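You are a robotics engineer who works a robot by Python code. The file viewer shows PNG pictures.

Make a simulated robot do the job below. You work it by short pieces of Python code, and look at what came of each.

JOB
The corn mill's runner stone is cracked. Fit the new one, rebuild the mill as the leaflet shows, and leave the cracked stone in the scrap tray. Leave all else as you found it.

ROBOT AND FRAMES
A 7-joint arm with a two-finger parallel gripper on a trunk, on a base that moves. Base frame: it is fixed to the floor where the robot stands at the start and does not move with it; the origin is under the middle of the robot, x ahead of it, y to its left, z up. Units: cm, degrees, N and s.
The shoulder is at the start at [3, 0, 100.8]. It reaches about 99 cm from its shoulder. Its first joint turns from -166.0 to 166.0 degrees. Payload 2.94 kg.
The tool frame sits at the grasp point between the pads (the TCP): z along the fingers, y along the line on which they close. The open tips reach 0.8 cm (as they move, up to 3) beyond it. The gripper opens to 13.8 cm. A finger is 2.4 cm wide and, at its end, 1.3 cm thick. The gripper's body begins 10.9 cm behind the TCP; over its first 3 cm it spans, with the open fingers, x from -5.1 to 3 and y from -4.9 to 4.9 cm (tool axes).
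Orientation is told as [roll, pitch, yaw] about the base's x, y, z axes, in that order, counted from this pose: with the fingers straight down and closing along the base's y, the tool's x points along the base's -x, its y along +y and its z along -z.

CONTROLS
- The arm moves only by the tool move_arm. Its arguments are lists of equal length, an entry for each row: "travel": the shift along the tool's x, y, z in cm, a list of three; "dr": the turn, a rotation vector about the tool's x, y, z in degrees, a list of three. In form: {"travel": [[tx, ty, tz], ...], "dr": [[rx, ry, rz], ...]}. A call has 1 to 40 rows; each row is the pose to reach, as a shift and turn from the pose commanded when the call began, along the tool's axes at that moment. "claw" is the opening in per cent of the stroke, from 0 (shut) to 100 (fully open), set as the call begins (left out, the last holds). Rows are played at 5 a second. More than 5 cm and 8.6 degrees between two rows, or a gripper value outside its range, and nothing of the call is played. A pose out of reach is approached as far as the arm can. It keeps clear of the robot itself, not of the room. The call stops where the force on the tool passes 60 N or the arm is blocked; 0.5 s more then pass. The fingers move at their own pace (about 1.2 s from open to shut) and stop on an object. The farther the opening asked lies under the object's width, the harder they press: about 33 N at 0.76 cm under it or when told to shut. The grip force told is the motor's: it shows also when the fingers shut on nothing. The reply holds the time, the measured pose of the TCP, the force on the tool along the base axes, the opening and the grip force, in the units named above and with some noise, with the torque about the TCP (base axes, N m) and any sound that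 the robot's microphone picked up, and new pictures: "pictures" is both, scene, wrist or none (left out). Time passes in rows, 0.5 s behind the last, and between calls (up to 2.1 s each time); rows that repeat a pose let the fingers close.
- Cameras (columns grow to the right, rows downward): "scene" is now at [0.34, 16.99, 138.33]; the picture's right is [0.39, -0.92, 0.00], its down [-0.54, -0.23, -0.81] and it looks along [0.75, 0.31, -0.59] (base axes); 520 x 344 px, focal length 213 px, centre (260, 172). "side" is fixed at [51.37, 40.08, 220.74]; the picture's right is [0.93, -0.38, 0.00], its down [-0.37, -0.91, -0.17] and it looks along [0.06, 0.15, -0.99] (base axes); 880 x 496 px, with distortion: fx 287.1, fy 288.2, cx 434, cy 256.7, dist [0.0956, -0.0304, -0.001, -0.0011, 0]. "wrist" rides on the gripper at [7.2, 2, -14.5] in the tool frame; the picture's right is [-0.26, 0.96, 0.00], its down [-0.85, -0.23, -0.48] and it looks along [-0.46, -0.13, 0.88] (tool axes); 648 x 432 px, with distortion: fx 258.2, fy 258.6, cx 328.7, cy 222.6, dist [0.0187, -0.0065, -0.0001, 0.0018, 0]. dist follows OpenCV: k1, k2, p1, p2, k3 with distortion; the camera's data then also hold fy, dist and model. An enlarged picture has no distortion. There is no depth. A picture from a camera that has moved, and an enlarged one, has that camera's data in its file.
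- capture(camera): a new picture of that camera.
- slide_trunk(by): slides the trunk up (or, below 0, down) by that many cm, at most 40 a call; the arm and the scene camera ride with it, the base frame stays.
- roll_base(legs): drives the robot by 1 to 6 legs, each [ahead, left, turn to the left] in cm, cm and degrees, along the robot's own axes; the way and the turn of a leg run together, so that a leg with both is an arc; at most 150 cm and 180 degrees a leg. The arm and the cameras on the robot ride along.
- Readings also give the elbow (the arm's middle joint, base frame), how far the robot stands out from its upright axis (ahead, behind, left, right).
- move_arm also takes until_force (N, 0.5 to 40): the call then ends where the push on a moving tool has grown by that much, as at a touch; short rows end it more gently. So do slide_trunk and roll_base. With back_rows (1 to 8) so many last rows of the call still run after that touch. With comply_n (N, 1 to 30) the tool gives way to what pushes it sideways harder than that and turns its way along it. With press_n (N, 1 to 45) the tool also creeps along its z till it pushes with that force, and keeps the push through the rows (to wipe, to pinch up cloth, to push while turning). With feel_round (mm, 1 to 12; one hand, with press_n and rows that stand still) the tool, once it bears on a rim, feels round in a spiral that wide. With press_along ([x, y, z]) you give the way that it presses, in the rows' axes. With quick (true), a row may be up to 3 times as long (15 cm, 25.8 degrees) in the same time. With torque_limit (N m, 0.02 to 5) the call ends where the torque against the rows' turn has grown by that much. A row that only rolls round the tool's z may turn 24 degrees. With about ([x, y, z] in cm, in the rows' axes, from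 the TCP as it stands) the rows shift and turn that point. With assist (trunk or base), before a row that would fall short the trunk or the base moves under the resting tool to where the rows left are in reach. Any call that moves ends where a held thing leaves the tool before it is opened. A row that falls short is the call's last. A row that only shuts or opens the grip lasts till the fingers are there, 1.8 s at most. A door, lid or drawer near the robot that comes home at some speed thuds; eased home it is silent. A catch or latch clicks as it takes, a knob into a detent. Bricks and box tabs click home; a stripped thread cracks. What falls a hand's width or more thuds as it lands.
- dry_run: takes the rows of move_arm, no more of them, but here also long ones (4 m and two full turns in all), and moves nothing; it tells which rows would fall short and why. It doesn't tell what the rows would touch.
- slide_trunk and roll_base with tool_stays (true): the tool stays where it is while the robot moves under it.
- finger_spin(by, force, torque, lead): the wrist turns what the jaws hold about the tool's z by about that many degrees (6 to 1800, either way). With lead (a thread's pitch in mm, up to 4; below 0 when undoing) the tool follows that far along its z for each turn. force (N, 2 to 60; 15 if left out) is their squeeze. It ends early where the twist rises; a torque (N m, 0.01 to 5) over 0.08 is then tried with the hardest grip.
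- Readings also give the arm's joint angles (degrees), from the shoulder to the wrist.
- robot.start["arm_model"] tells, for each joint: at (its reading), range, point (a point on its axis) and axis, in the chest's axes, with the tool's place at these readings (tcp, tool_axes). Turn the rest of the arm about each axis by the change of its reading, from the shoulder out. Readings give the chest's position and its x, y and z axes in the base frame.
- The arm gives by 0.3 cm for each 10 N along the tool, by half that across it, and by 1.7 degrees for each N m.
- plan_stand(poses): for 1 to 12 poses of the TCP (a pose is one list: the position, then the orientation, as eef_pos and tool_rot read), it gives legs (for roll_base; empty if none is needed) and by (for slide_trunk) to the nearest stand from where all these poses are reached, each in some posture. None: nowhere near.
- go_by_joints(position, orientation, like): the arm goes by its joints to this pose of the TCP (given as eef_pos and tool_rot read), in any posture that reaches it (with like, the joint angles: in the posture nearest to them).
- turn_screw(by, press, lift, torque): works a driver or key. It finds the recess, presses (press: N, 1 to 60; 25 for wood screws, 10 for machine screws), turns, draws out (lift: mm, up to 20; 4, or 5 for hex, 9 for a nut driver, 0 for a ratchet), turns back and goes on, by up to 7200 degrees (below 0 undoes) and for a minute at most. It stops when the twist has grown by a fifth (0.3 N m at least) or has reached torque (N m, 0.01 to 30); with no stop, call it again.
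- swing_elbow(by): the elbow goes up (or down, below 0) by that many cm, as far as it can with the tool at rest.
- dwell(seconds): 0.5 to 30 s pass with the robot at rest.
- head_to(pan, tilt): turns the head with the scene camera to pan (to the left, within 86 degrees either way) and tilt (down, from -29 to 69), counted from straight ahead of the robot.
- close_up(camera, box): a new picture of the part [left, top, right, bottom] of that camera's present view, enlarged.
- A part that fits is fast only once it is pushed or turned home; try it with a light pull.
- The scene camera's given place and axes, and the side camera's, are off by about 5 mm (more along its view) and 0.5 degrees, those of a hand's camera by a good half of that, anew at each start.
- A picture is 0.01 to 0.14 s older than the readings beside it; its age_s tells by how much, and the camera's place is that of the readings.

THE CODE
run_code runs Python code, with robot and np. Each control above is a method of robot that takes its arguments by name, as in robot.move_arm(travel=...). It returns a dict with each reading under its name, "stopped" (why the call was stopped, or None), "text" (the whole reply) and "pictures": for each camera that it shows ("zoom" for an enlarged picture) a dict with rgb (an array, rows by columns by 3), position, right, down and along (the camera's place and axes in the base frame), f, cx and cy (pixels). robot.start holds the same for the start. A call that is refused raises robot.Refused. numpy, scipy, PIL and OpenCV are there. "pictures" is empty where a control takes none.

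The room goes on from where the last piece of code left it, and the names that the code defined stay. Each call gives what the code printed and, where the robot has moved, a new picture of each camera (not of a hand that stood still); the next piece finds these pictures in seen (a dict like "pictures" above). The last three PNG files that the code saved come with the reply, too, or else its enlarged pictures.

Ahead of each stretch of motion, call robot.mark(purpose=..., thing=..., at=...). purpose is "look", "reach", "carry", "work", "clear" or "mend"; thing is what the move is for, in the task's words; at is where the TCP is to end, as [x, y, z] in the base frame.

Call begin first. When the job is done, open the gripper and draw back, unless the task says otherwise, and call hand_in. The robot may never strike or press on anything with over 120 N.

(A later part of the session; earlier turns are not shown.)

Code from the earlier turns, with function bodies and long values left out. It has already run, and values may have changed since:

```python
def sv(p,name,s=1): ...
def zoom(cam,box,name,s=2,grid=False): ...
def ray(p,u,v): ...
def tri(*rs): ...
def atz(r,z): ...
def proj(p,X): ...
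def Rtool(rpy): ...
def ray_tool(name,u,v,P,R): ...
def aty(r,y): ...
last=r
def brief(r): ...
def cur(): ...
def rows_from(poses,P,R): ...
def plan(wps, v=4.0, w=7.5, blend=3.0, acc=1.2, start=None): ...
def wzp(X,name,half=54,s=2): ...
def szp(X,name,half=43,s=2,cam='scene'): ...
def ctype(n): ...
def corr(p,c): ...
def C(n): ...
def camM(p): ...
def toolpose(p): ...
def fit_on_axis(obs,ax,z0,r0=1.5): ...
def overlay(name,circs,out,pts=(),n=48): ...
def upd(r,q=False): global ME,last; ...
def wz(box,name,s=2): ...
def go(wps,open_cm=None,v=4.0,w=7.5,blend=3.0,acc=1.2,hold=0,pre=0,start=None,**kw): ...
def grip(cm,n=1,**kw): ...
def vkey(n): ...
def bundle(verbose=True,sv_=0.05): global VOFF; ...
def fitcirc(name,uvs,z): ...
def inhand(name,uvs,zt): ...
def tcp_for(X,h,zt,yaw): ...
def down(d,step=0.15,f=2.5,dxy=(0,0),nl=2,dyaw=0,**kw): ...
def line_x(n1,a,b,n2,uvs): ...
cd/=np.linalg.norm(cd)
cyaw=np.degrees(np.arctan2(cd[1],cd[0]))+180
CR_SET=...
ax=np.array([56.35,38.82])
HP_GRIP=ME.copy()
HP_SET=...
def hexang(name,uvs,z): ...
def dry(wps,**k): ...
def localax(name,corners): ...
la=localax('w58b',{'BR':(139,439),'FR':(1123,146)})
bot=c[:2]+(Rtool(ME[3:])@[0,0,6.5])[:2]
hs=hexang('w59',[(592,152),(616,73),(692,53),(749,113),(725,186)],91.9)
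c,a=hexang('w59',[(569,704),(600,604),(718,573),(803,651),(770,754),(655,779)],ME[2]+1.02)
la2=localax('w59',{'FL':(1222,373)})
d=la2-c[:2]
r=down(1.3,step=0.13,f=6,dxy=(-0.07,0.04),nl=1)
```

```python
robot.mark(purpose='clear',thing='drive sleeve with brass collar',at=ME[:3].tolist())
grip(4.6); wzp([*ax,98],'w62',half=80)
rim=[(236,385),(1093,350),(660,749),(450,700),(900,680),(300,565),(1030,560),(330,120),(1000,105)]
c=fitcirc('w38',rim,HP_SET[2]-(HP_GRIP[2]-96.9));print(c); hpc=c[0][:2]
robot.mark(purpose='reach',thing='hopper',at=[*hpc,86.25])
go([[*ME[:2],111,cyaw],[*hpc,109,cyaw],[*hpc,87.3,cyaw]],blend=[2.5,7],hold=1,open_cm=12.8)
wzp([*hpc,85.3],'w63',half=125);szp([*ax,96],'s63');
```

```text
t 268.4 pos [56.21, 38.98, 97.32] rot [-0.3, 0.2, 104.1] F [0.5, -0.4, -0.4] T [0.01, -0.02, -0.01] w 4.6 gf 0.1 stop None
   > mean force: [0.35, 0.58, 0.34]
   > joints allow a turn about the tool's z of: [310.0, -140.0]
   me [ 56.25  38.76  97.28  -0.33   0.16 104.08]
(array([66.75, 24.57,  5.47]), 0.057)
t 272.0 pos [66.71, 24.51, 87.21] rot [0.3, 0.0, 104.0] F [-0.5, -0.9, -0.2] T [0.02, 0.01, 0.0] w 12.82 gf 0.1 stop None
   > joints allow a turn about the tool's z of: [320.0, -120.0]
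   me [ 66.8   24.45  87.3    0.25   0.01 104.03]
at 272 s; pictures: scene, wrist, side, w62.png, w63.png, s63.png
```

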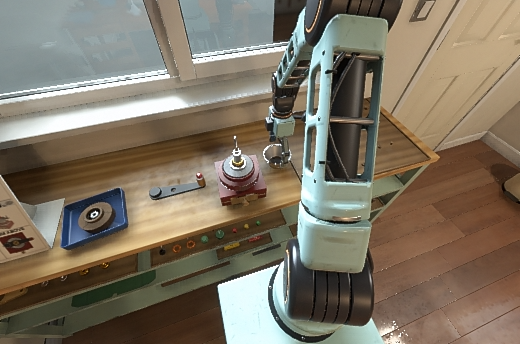

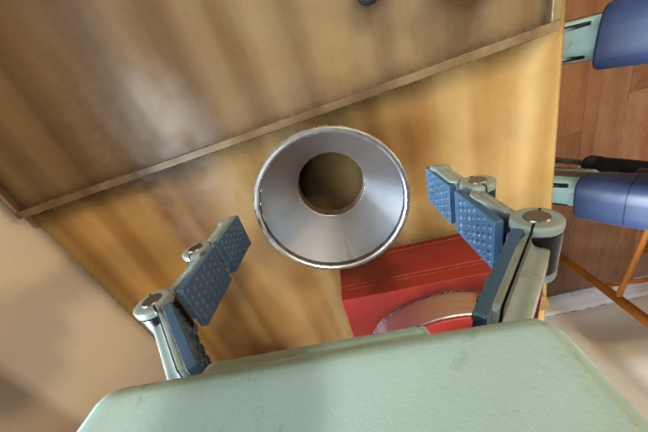

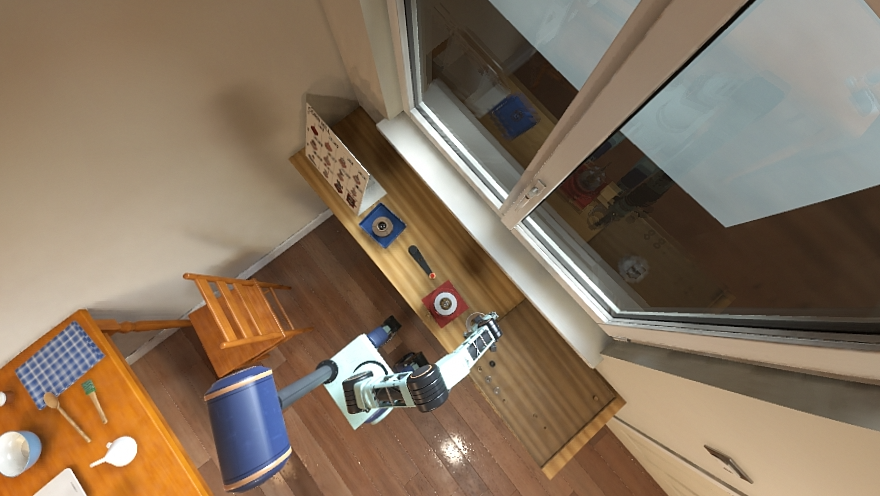

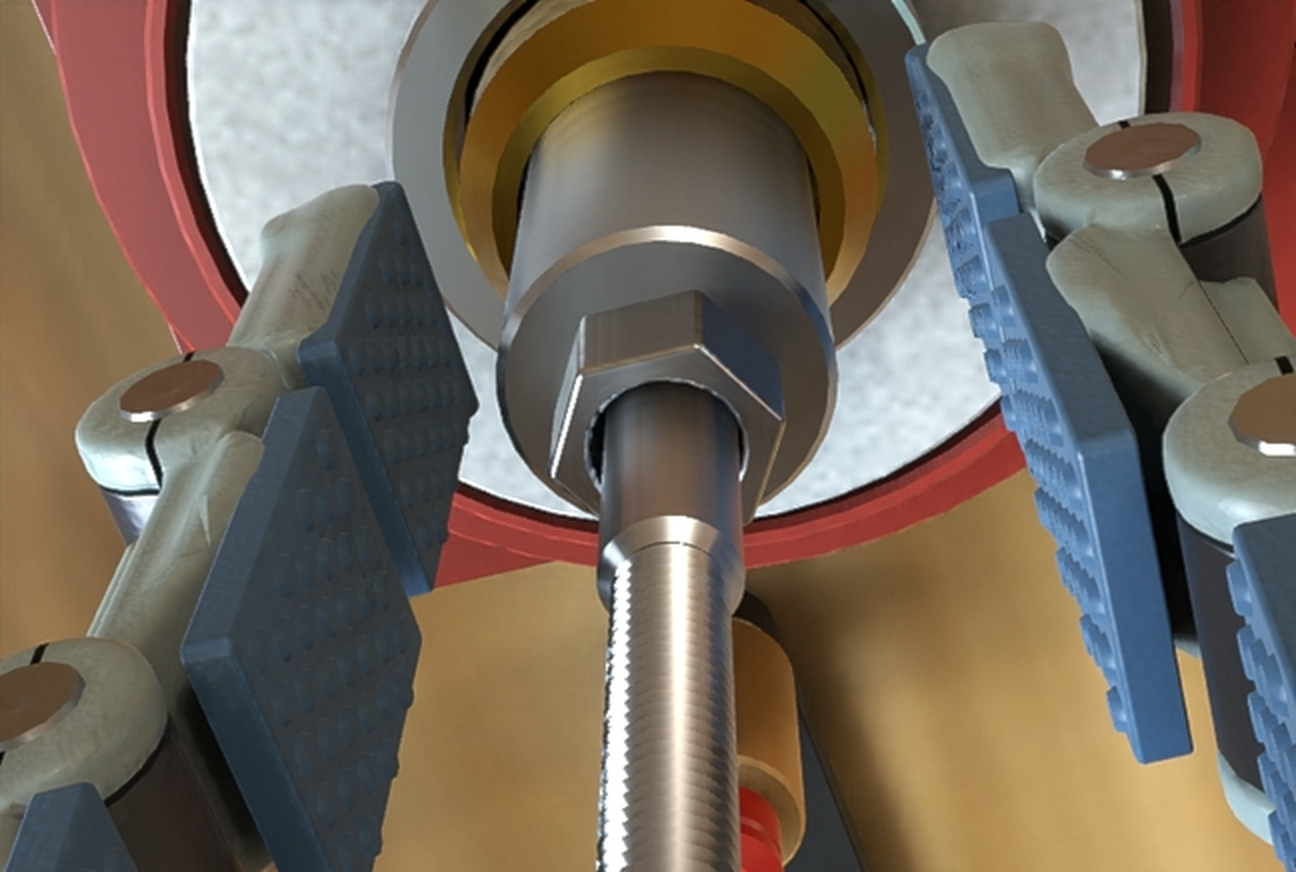

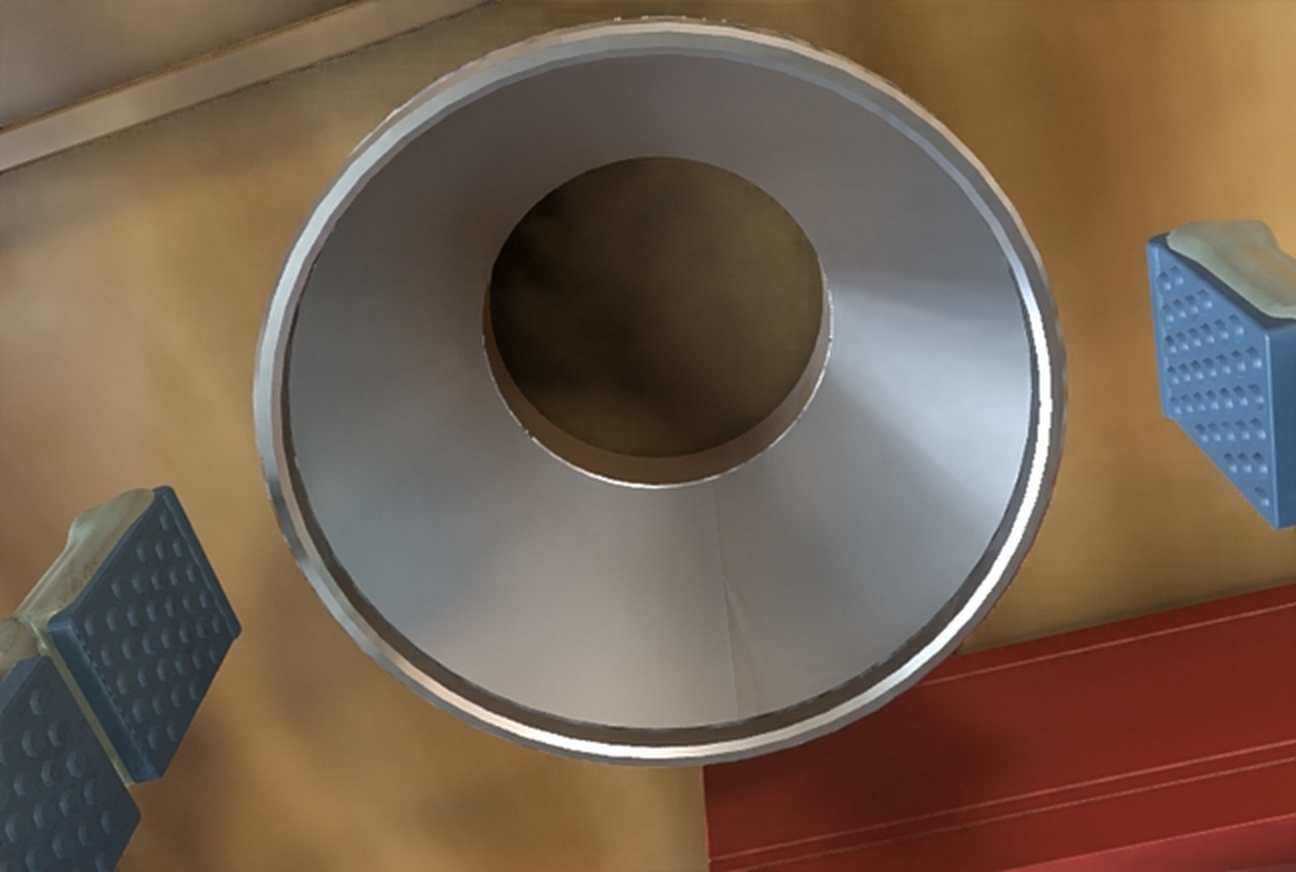

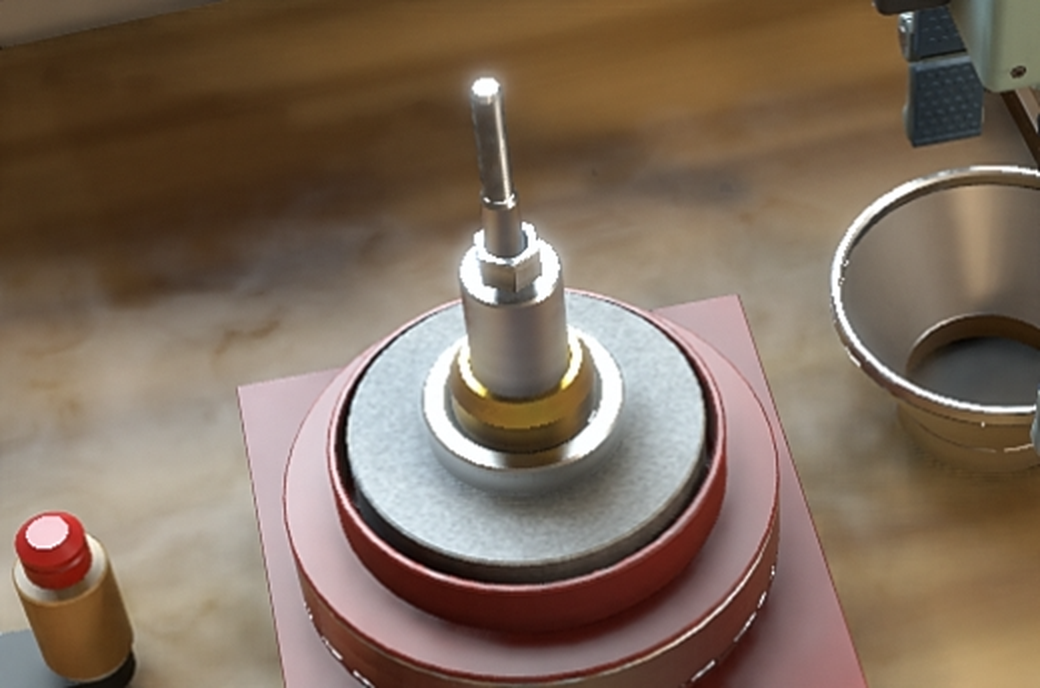

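```python
c=fitcirc('w63',[(252,410),(1067,385),(660,766),(450,715),(900,695),(300,572),(1012,580),(350,155),(980,160)],HP_SET[2]-(HP_GRIP[2]-96.9));print(c)
go([[*c[0][:2],86.25,ME[5]]],open_cm=12.0,acc=0.5)
grip(10.1,n=2); HP_G2=ME.copy()
if 10.7<last['gripper_width']<11.05:
    robot.mark(purpose='carry',thing='hopper',at=[*ax,97.65])
    go([[*ME[:2],113,cyaw],[*ax,114,cyaw],[*ax,99.5,cyaw]],blend=[5,2.2],v=3.5,acc=0.7,hold=2)
    wzp([*ax,95.5],'w64',half=70);szp([*ax,96],'s64');
```

```text
(array([66.79, 24.7 ,  5.5 ]), 0.017)
t 273.0 pos [66.75, 24.8, 86.22] rot [0.3, 0.0, 104.0] F [0.7, 0.5, -0.6] T [-0.02, 0.01, -0.01] w 12.02 gf 0.2 stop None
   > joints allow a turn about the tool's z of: [320.0, -120.0]
   me [ 66.76  24.71  86.2    0.21  -0.03 104.09]
t 274.2 pos [66.76, 24.79, 86.25] rot [0.3, 0.0, 104.0] F [0.1, -0.8, -0.3] T [-0.03, -0.01, -0.01] w 10.82 gf 32.1 stop None
   > mean force: [-0.04, 0.07, 0.46]
   > joints allow a turn about the tool's z of: [320.0, -120.0]
   me [ 66.76  24.71  86.22   0.24  -0.02 104.08]
t 279.1 pos [56.31, 39.13, 99.48] rot [-0.3, 0.1, 104.1] F [0.1, -0.3, -1.5] T [-0.01, 0.02, 0.03] w 10.82 gf 31.8 stop None
   > mean force: [0.18, 0.09, -1.48]
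   > joints allow a turn about the tool's z of: [310.0, -140.0]
   me [ 56.12  39.1   99.37  -0.15   0.01 104.13]
at 279 s; pictures: scene, wrist, side, w64.png, s64.png
```

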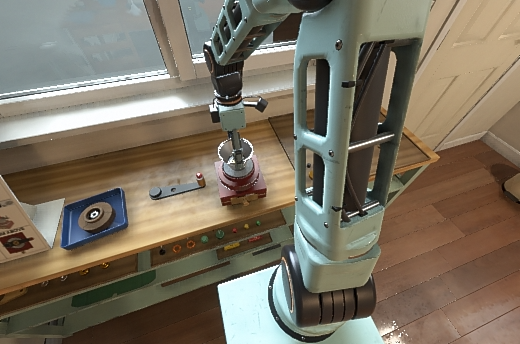

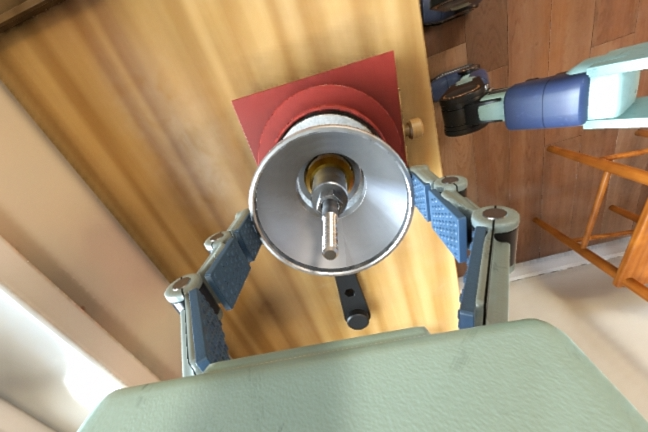

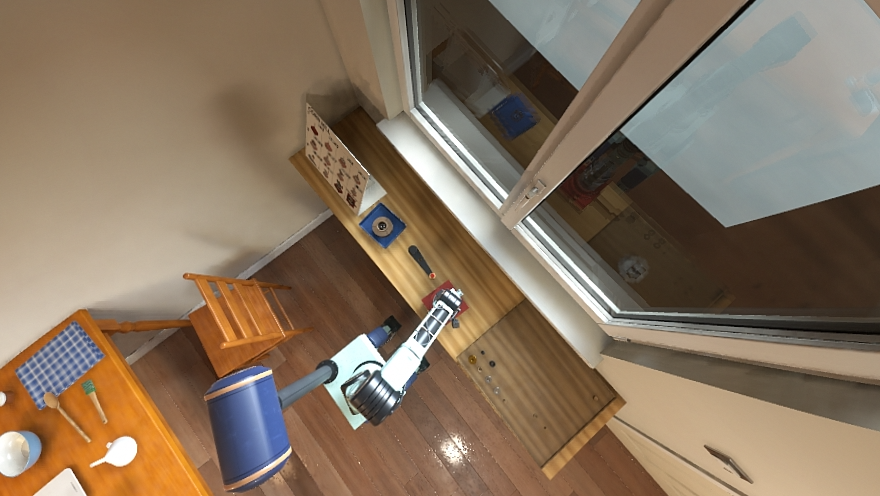

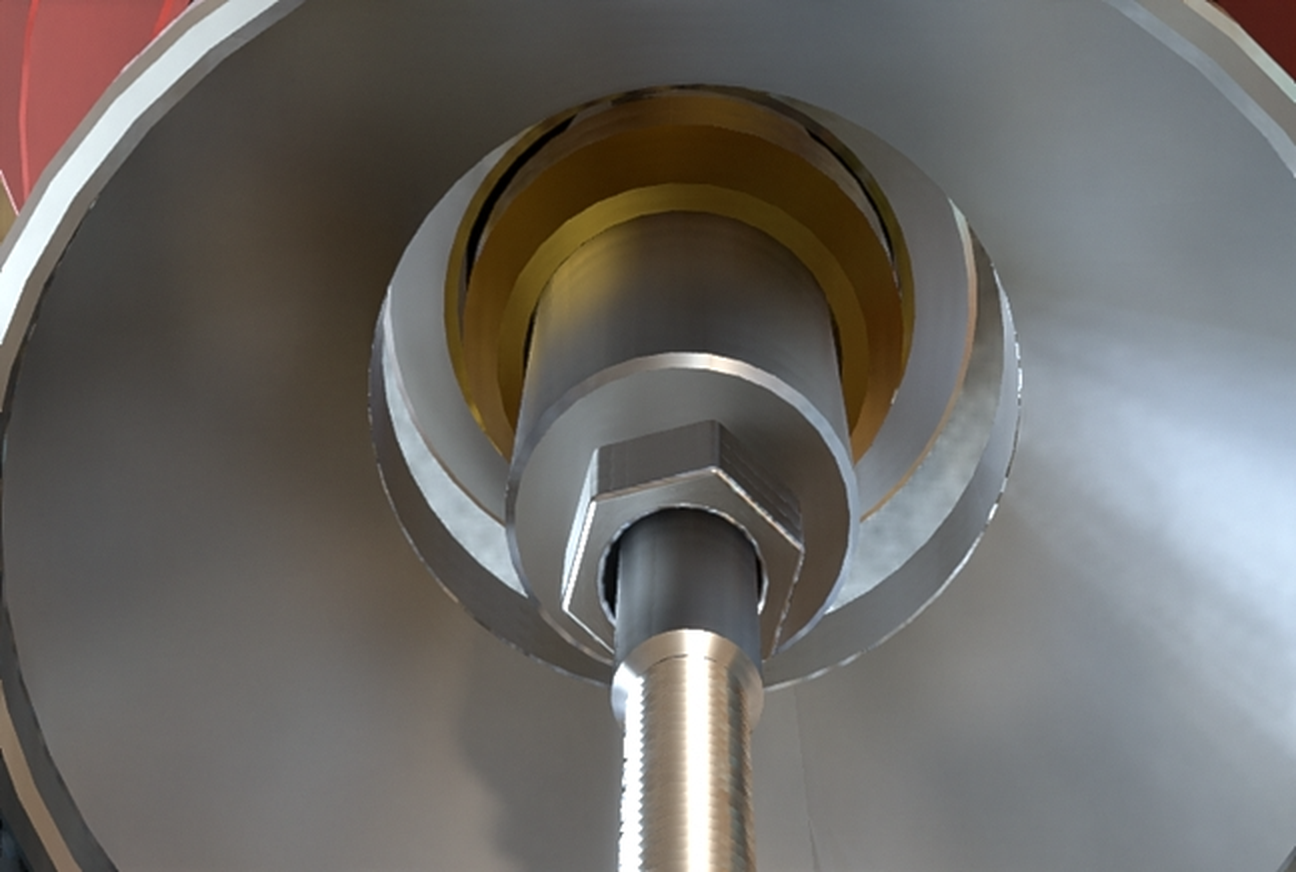

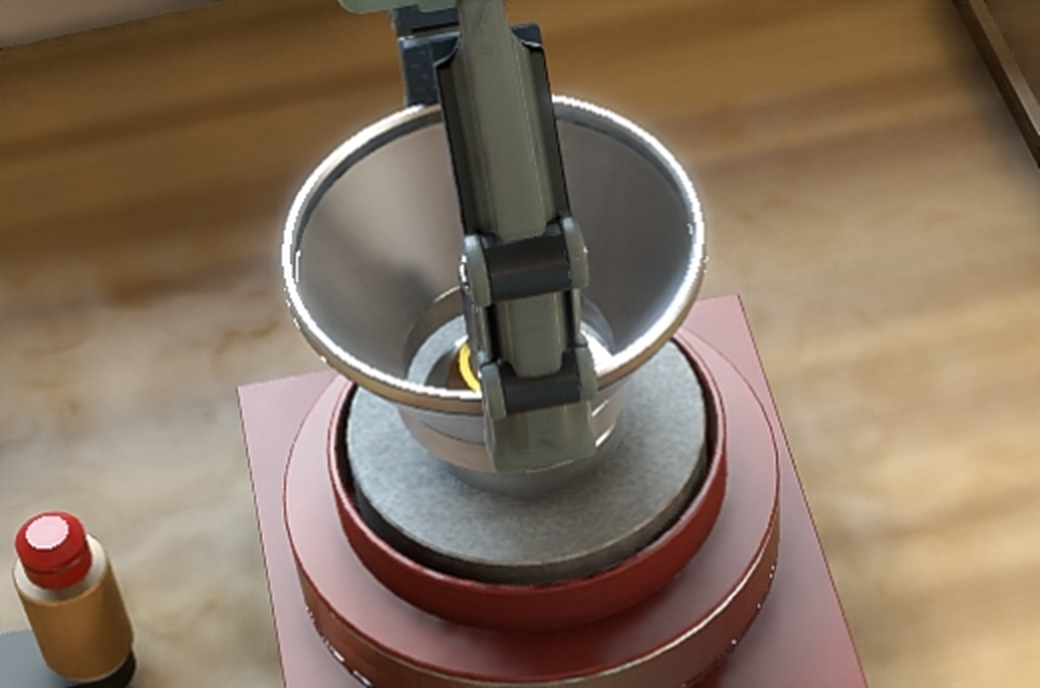

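```python
ct=fitcirc('w64',[(367,390),(1023,385),(690,84),(610,688),(770,690),(450,592),(940,595),(440,200),(950,198)],ME[2]-5.07)
cn=fitcirc('w64',[(445,300),(914,300),(505,455),(860,480),(530,130),(830,127)],92.45)
cn2=fitcirc('w64',[(384,310),(976,295),(503,530),(862,524),(420,440),(940,440)],92.35)
ch,SLHEX=hexang('w64',[(561,609),(594,498),(717,466),(806,549),(775,655)],98.45)
print(ct,cn,cn2,ch,SLHEX)
d=(cn[0][:2]+ch[:2])/2-ct[0][:2];print(d)
r=down(2.3,step=0.15,f=4,dxy=d*0.9,nl=2)
wzp([*ax,95.5],'w65',half=70);szp([*ax,97],'s65');
```

```text
(array([56.15, 39.09,  2.86]), 0.02) (array([56.24, 38.91,  2.26]), 0.093) (array([56.29, 38.9 ,  2.8 ]), 0.014) [56.25 38.78  0.91] 14.63666574944771
[ 0.1  -0.24]
t 282.5 pos [56.41, 38.78, 97.71] rot [-0.3, 0.0, 104.0] F [0.5, 0.1, 0.9] T [-0.02, 0.02, -0.02] w 10.82 gf 32.2 stop stopped in row 14: the force on the tool changed by as much as was asked; the commanded pose now lies on the row's line, as far along as the tool got
   > joints allow a turn about the tool's z of: [310.0, -140.0]
   > stopped in row 14: the force on the tool changed by as much as was asked; the commanded pose now lies on the row's line, as far along as the tool got
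   me [ 56.47  38.65  97.72  -0.12  -0.   104.12]
at 282 s; pictures: scene, wrist, side, w65.png, s65.png
```

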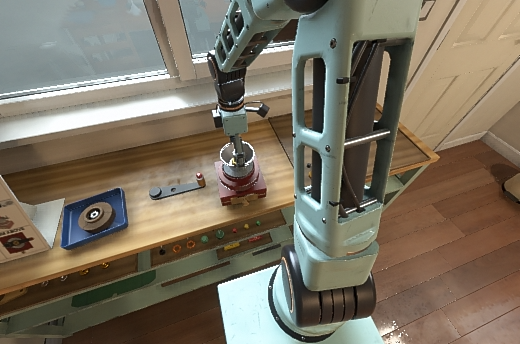

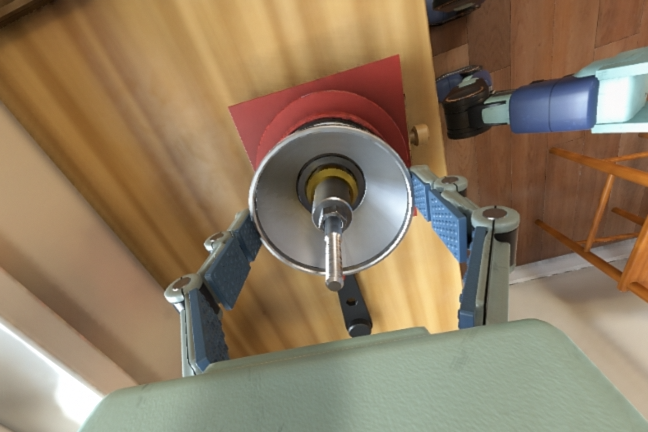

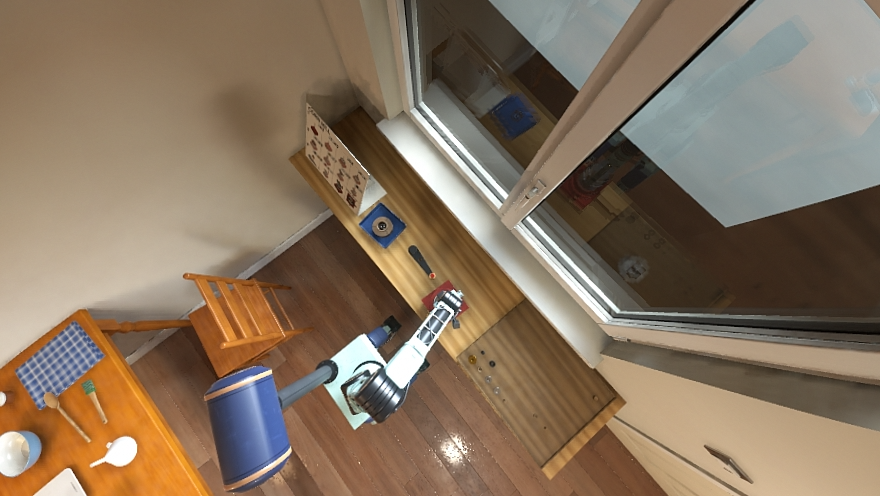

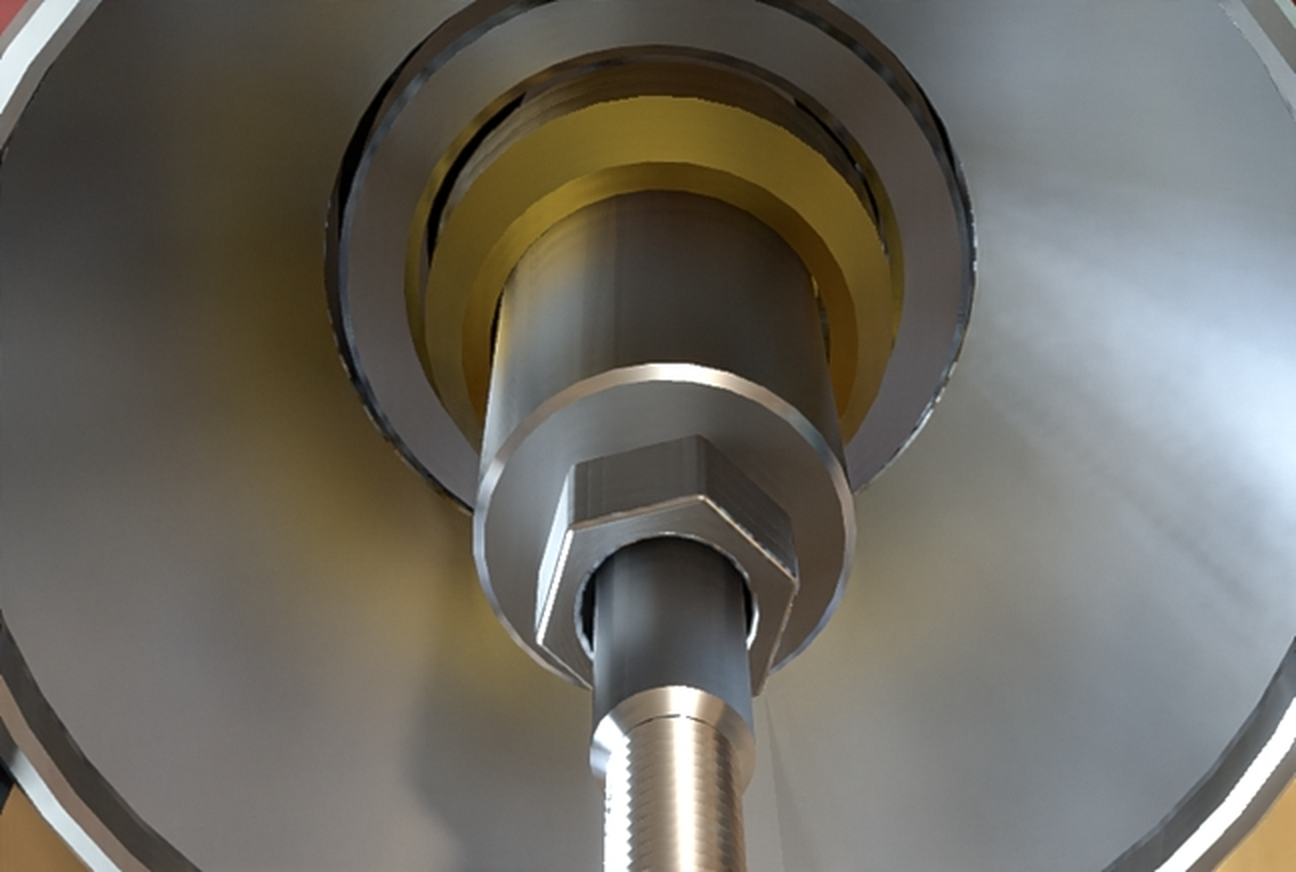

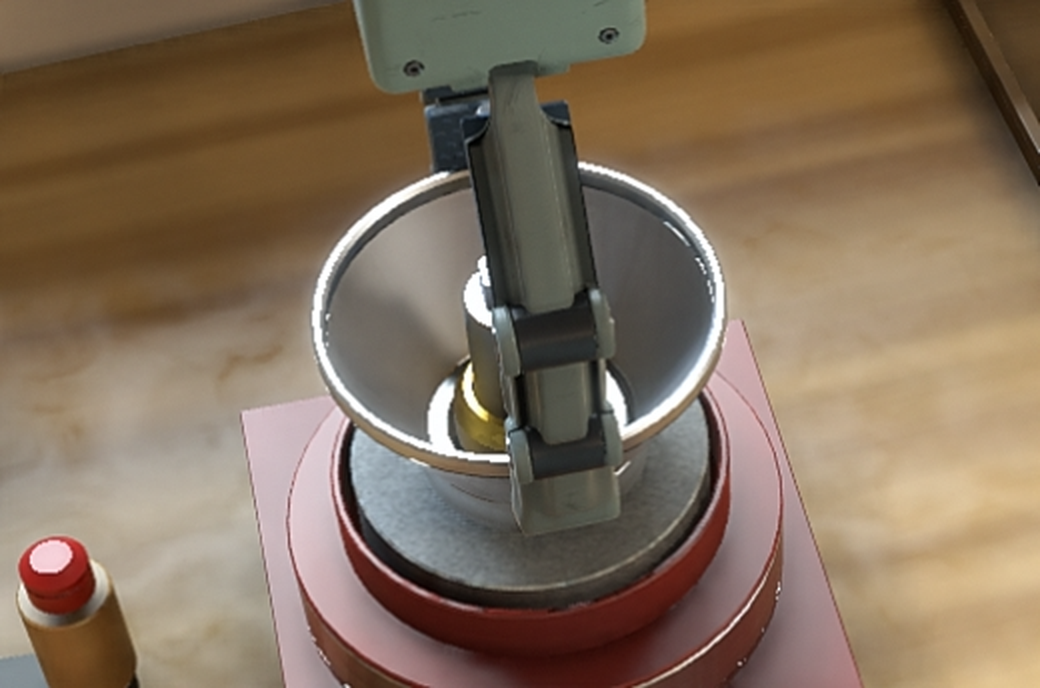

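```python
robot.mark(purpose='clear',thing='hopper',at=ME[:3].tolist())
grip(12.6); szp([*ax,97],'s66'); wzp([*ax,95.5],'w66',half=70)
robot.mark(purpose='reach',thing='crank',at=[*CR_SET[:2],83.15])
go([[*ME[:2],109.5,cyaw],[*CR_SET[:2],108,cyaw],[*CR_SET[:2],84.4,cyaw]],blend=[2.5,9],hold=1)
wzp([*CR_SET[:2],81],'w67',half=80);
```

```text
t 283.1 pos [56.4, 38.77, 97.7] rot [-0.2, 0.0, 104.0] F [0.5, -0.1, -1.0] T [0.0, -0.01, -0.01] w 12.6 gf 0.0 stop None
   > mean force: [0.16, 0.42, -0.2]
   > joints allow a turn about the tool's z of: [310.0, -140.0]
   me [ 56.46  38.64  97.72  -0.11  -0.01 104.11]
t 287.0 pos [53.37, 62.72, 84.39] rot [-0.2, 0.1, 104.0] F [-0.2, 0.1, 0.3] T [0.0, -0.03, 0.01] w 12.6 gf 0.1 stop None
   > joints allow a turn about the tool's z of: [270.0, -160.0]
   me [ 53.55  62.69  84.38  -0.08   0.07 104.07]
at 287 s; pictures: scene, wrist, side, s66.png, w66.png, w67.png
```

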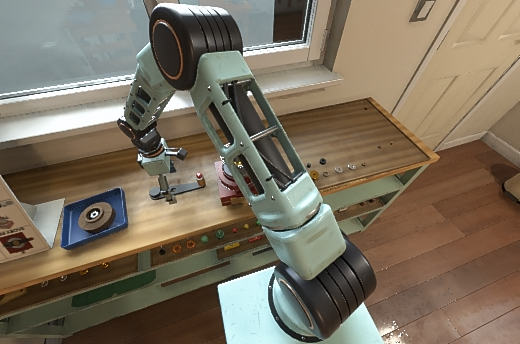

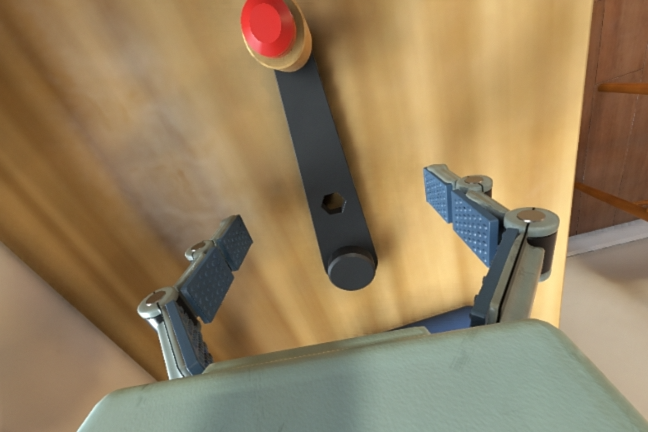

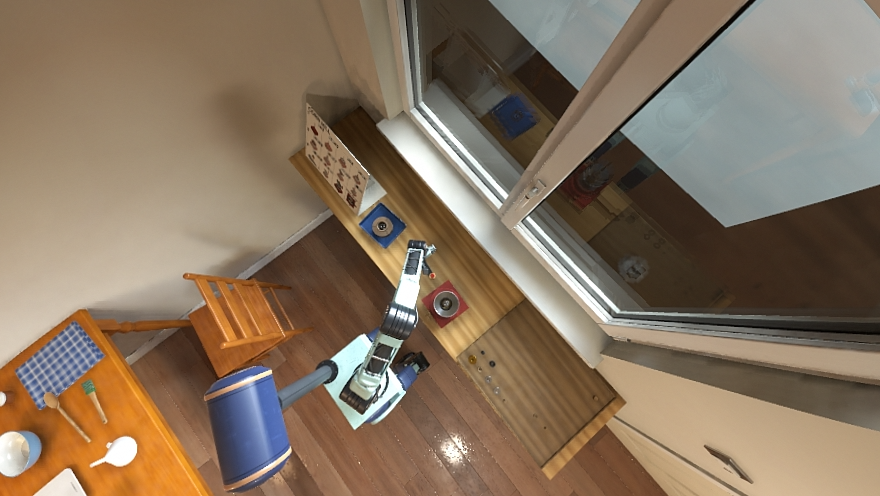

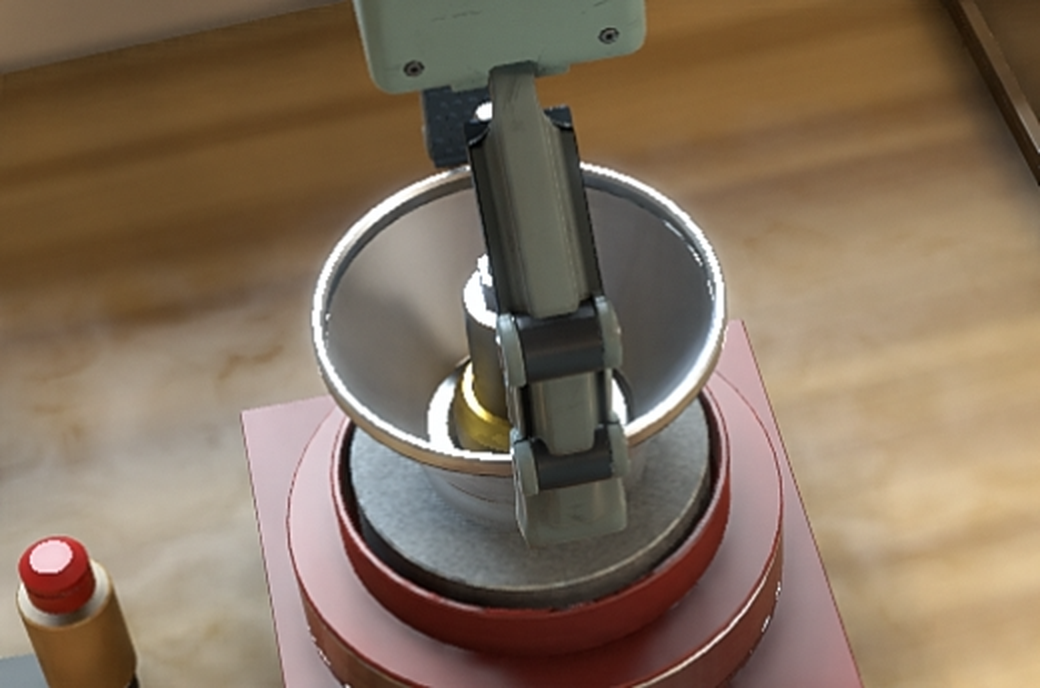

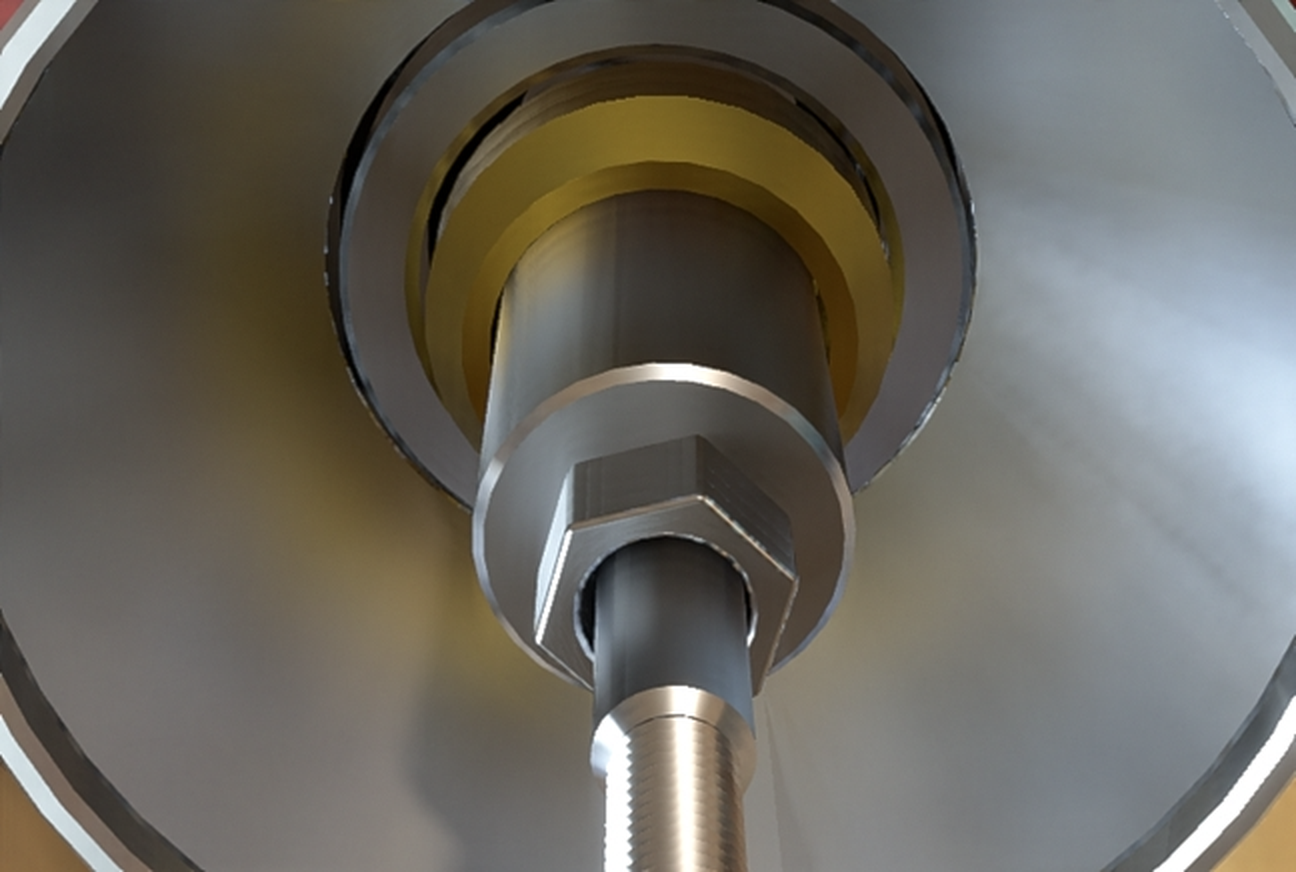

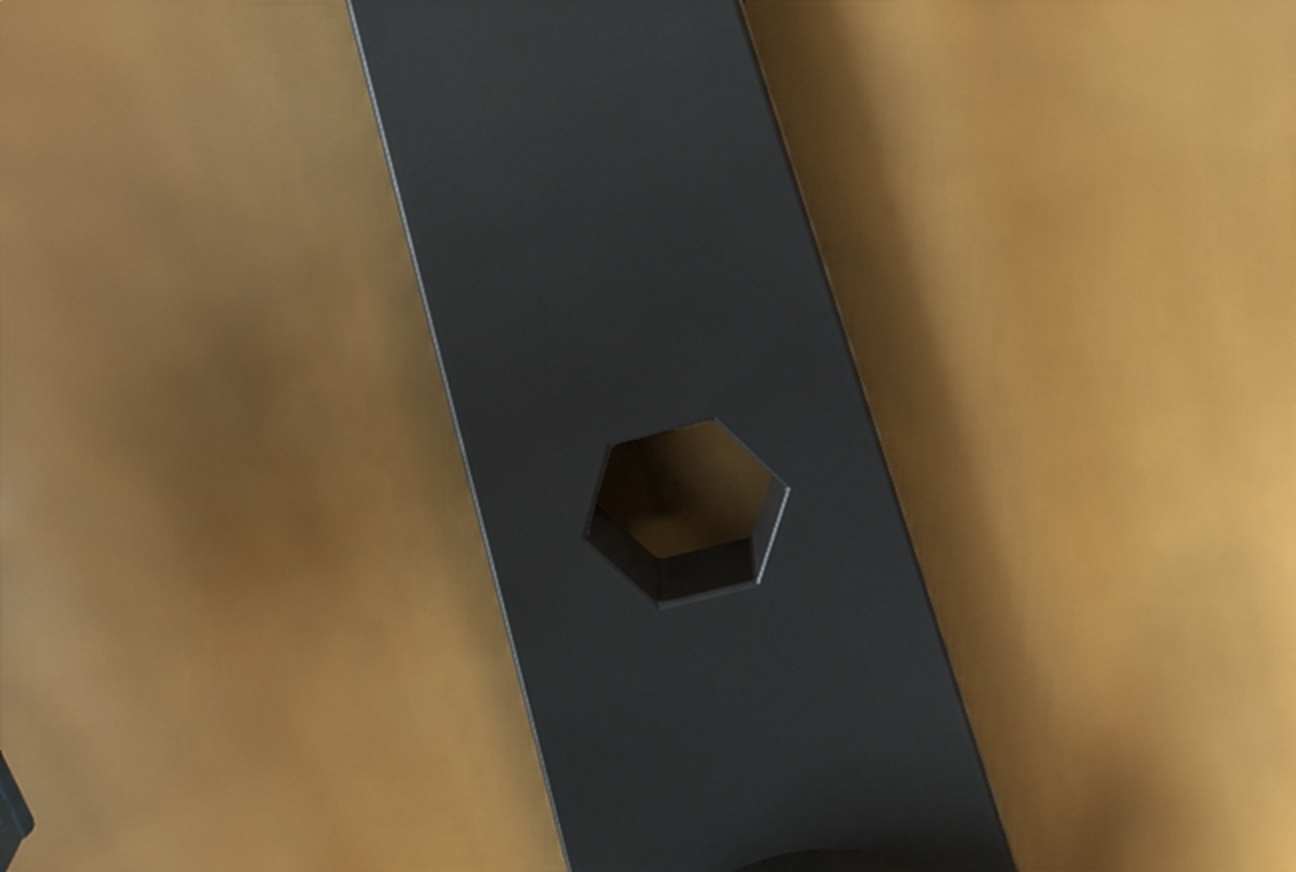

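```python
c,a=hexang('w67',[(582,537),(609,444),(716,417),(791,488),(758,584),(658,610)],80.85);print(c,a)
g=c[:2]+cd*0.75
r=down(ME[2]-83.2,step=0.17,f=5,dxy=g-ME[:2],nl=3,claw=5.0/13.8*100)
grip(2.5,n=2); CR_G2=ME.copy()
wzp([*ME[:2],81],'w68',half=80)
if 3.85<last['gripper_width']<4.1:
    g=ax+cd*0.75
    robot.mark(purpose='carry',thing='crank',at=[*g,100.8])
    go([[*ME[:2],109.5,cyaw],[*g,110.5,cyaw],[*g,108.0,cyaw]],blend=[6,1.2],v=3.5,acc=0.7,hold=2)
    wzp([*ax,104.5],'w69',half=70);szp([*ax,101],'s69');
```

```text
[53.41 63.39  1.03] 13.606877227533666
t 288.8 pos [53.64, 62.75, 82.93] rot [-0.2, 0.1, 104.0] F [0.0, 0.0, 0.1] T [-0.01, 0.02, 0.01] w 4.95 gf 0.0 stop None
   > joints allow a turn about the tool's z of: [270.0, -160.0]
   me [ 53.53  62.56  83.04  -0.12   0.06 104.17]
t 289.8 pos [53.62, 62.75, 82.94] rot [-0.3, 0.1, 104.0] F [-1.0, -0.3, -0.8] T [0.0, -0.03, -0.03] w 4.0 gf 33.0 stop None
   > mean force: [-0.16, -0.2, 0.14]
   > joints allow a turn about the tool's z of: [270.0, -160.0]
   me [ 53.51  62.55  83.05  -0.2    0.07 104.16]
t 294.3 pos [56.54, 38.33, 108.01] rot [-0.2, 0.1, 104.0] F [-0.5, -0.2, -2.5] T [-0.01, 0.0, 0.01] w 4.0 gf 33.0 stop None
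   > mean force: [0.03, -0.14, -2.81]
   > joints allow a turn about the tool's z of: [260.0, -100.0]
   me [ 56.62  38.19 108.    -0.11   0.02 104.1 ]
at 294 s; pictures: scene, wrist, side, w68.png, w69.png, s69.png
```

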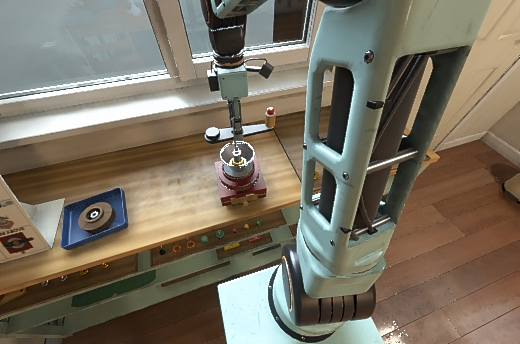

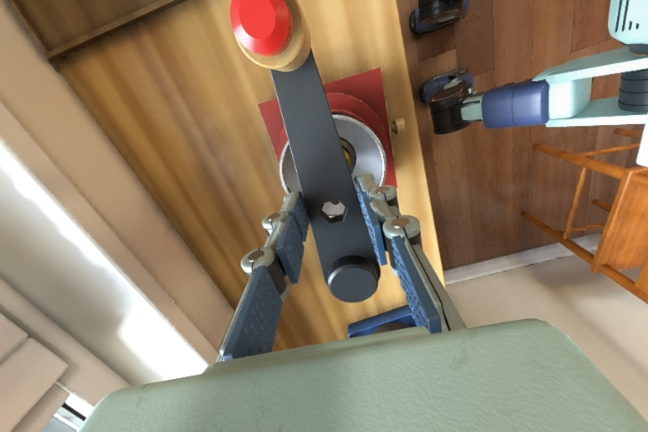

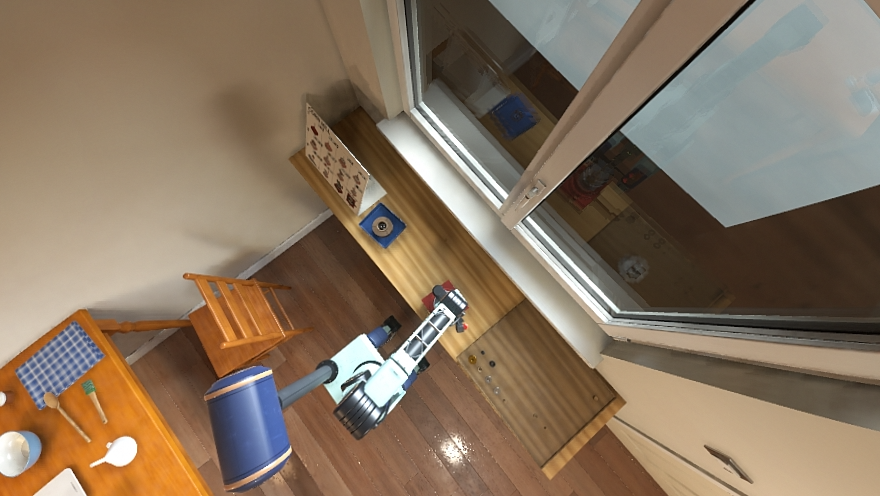

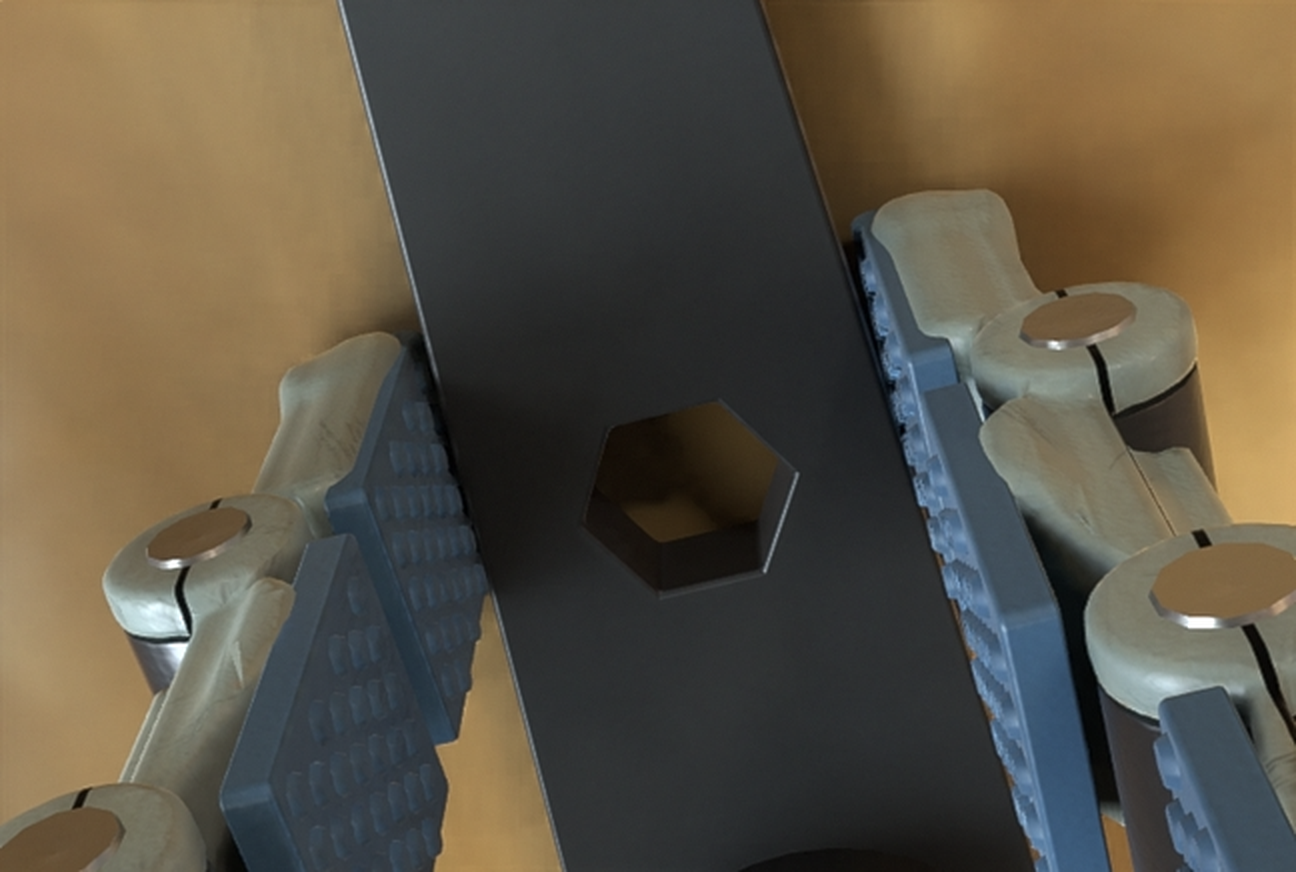

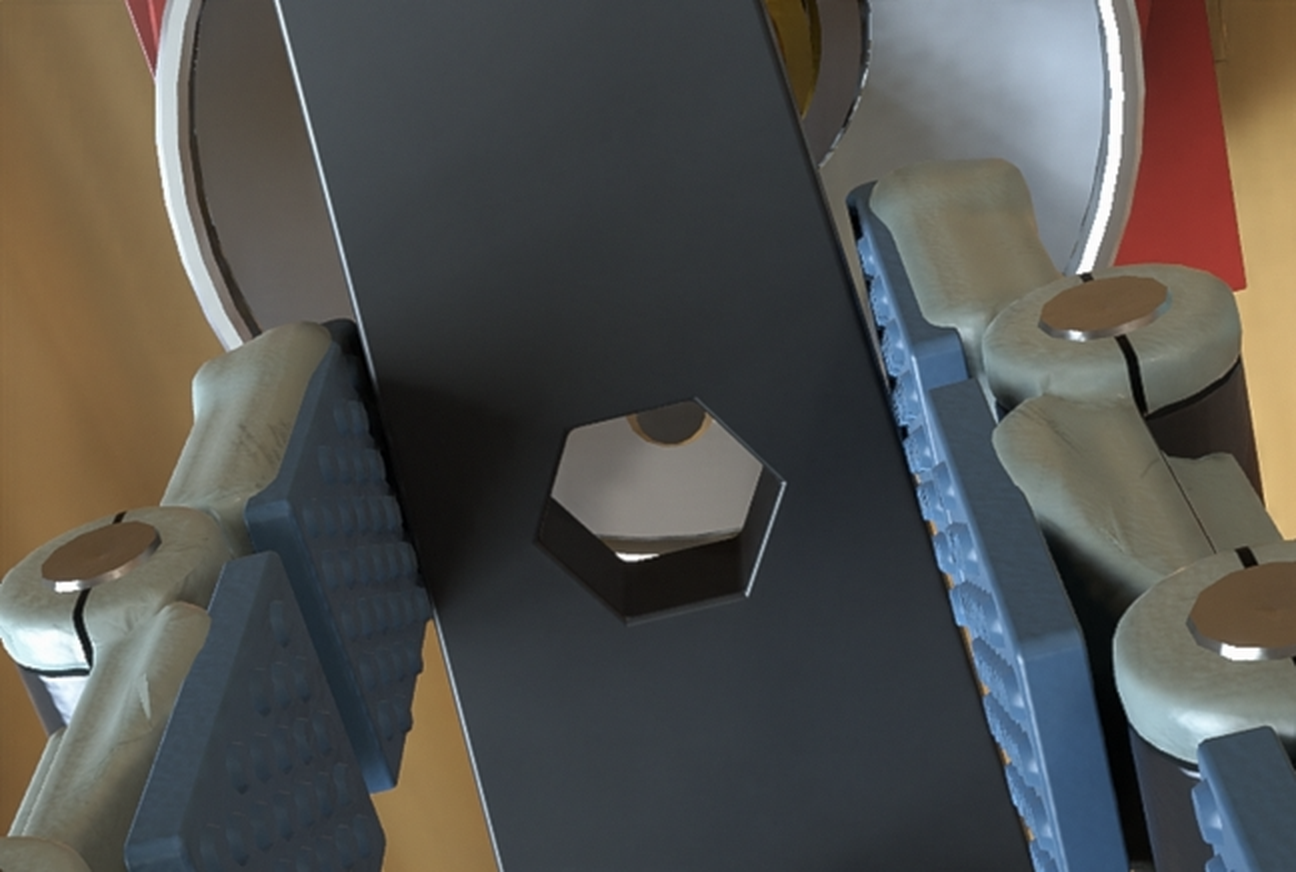

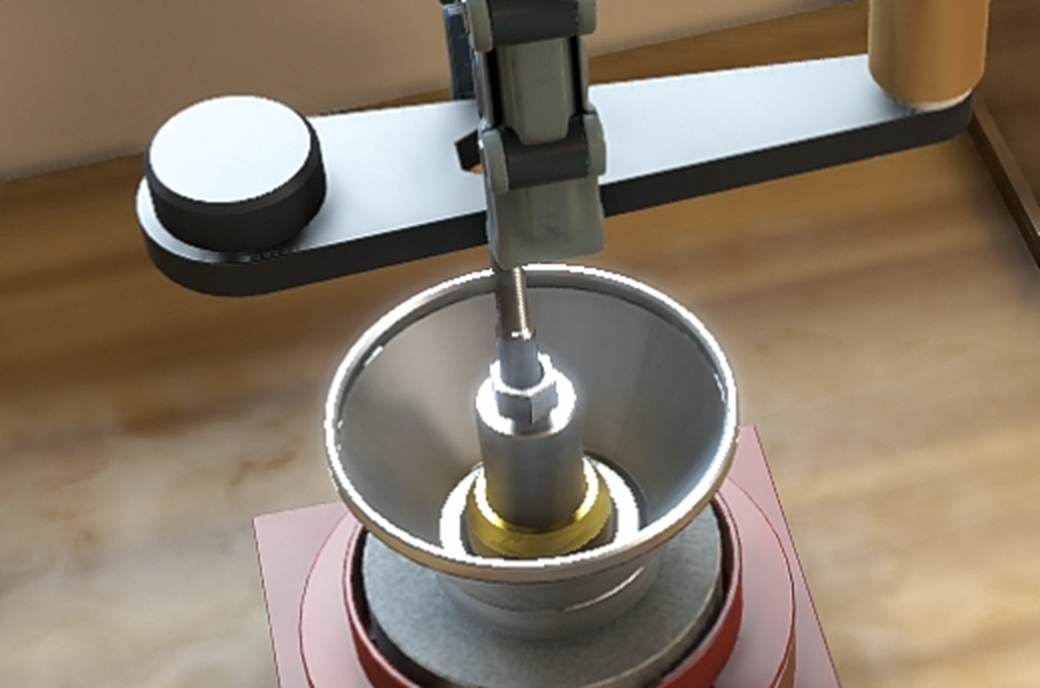

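```python
c,a=hexang('w69',[(532,541),(567,430),(697,397),(787,483),(748,596),(624,626)],ME[2]-2.22)
sp=atz(ray(C('w69'),670,413),103.91);print(c,a,sp)
d=sp[:2]-c[:2]
r=down(ME[2]-102.3,step=0.45,f=5,dxy=d,nl=1,dyaw=SLHEX-a-0.3)
wzp([*ax,101.5],'w70',half=60);
```

```text
[56.46 38.95  1.04] 13.476465298904769 [ 56.34  38.91 103.91]
t 297.3 pos [56.43, 38.2, 102.27] rot [-0.1, 0.1, 104.9] F [0.0, -0.1, -3.6] T [-0.02, -0.01, -0.03] w 4.0 gf 32.2 stop None
   > joints allow a turn about the tool's z of: [260.0, -100.0]
   me [ 56.49  37.99 102.36  -0.05   0.04 104.86]
at 297 s; pictures: scene, wrist, side, w70.png
```

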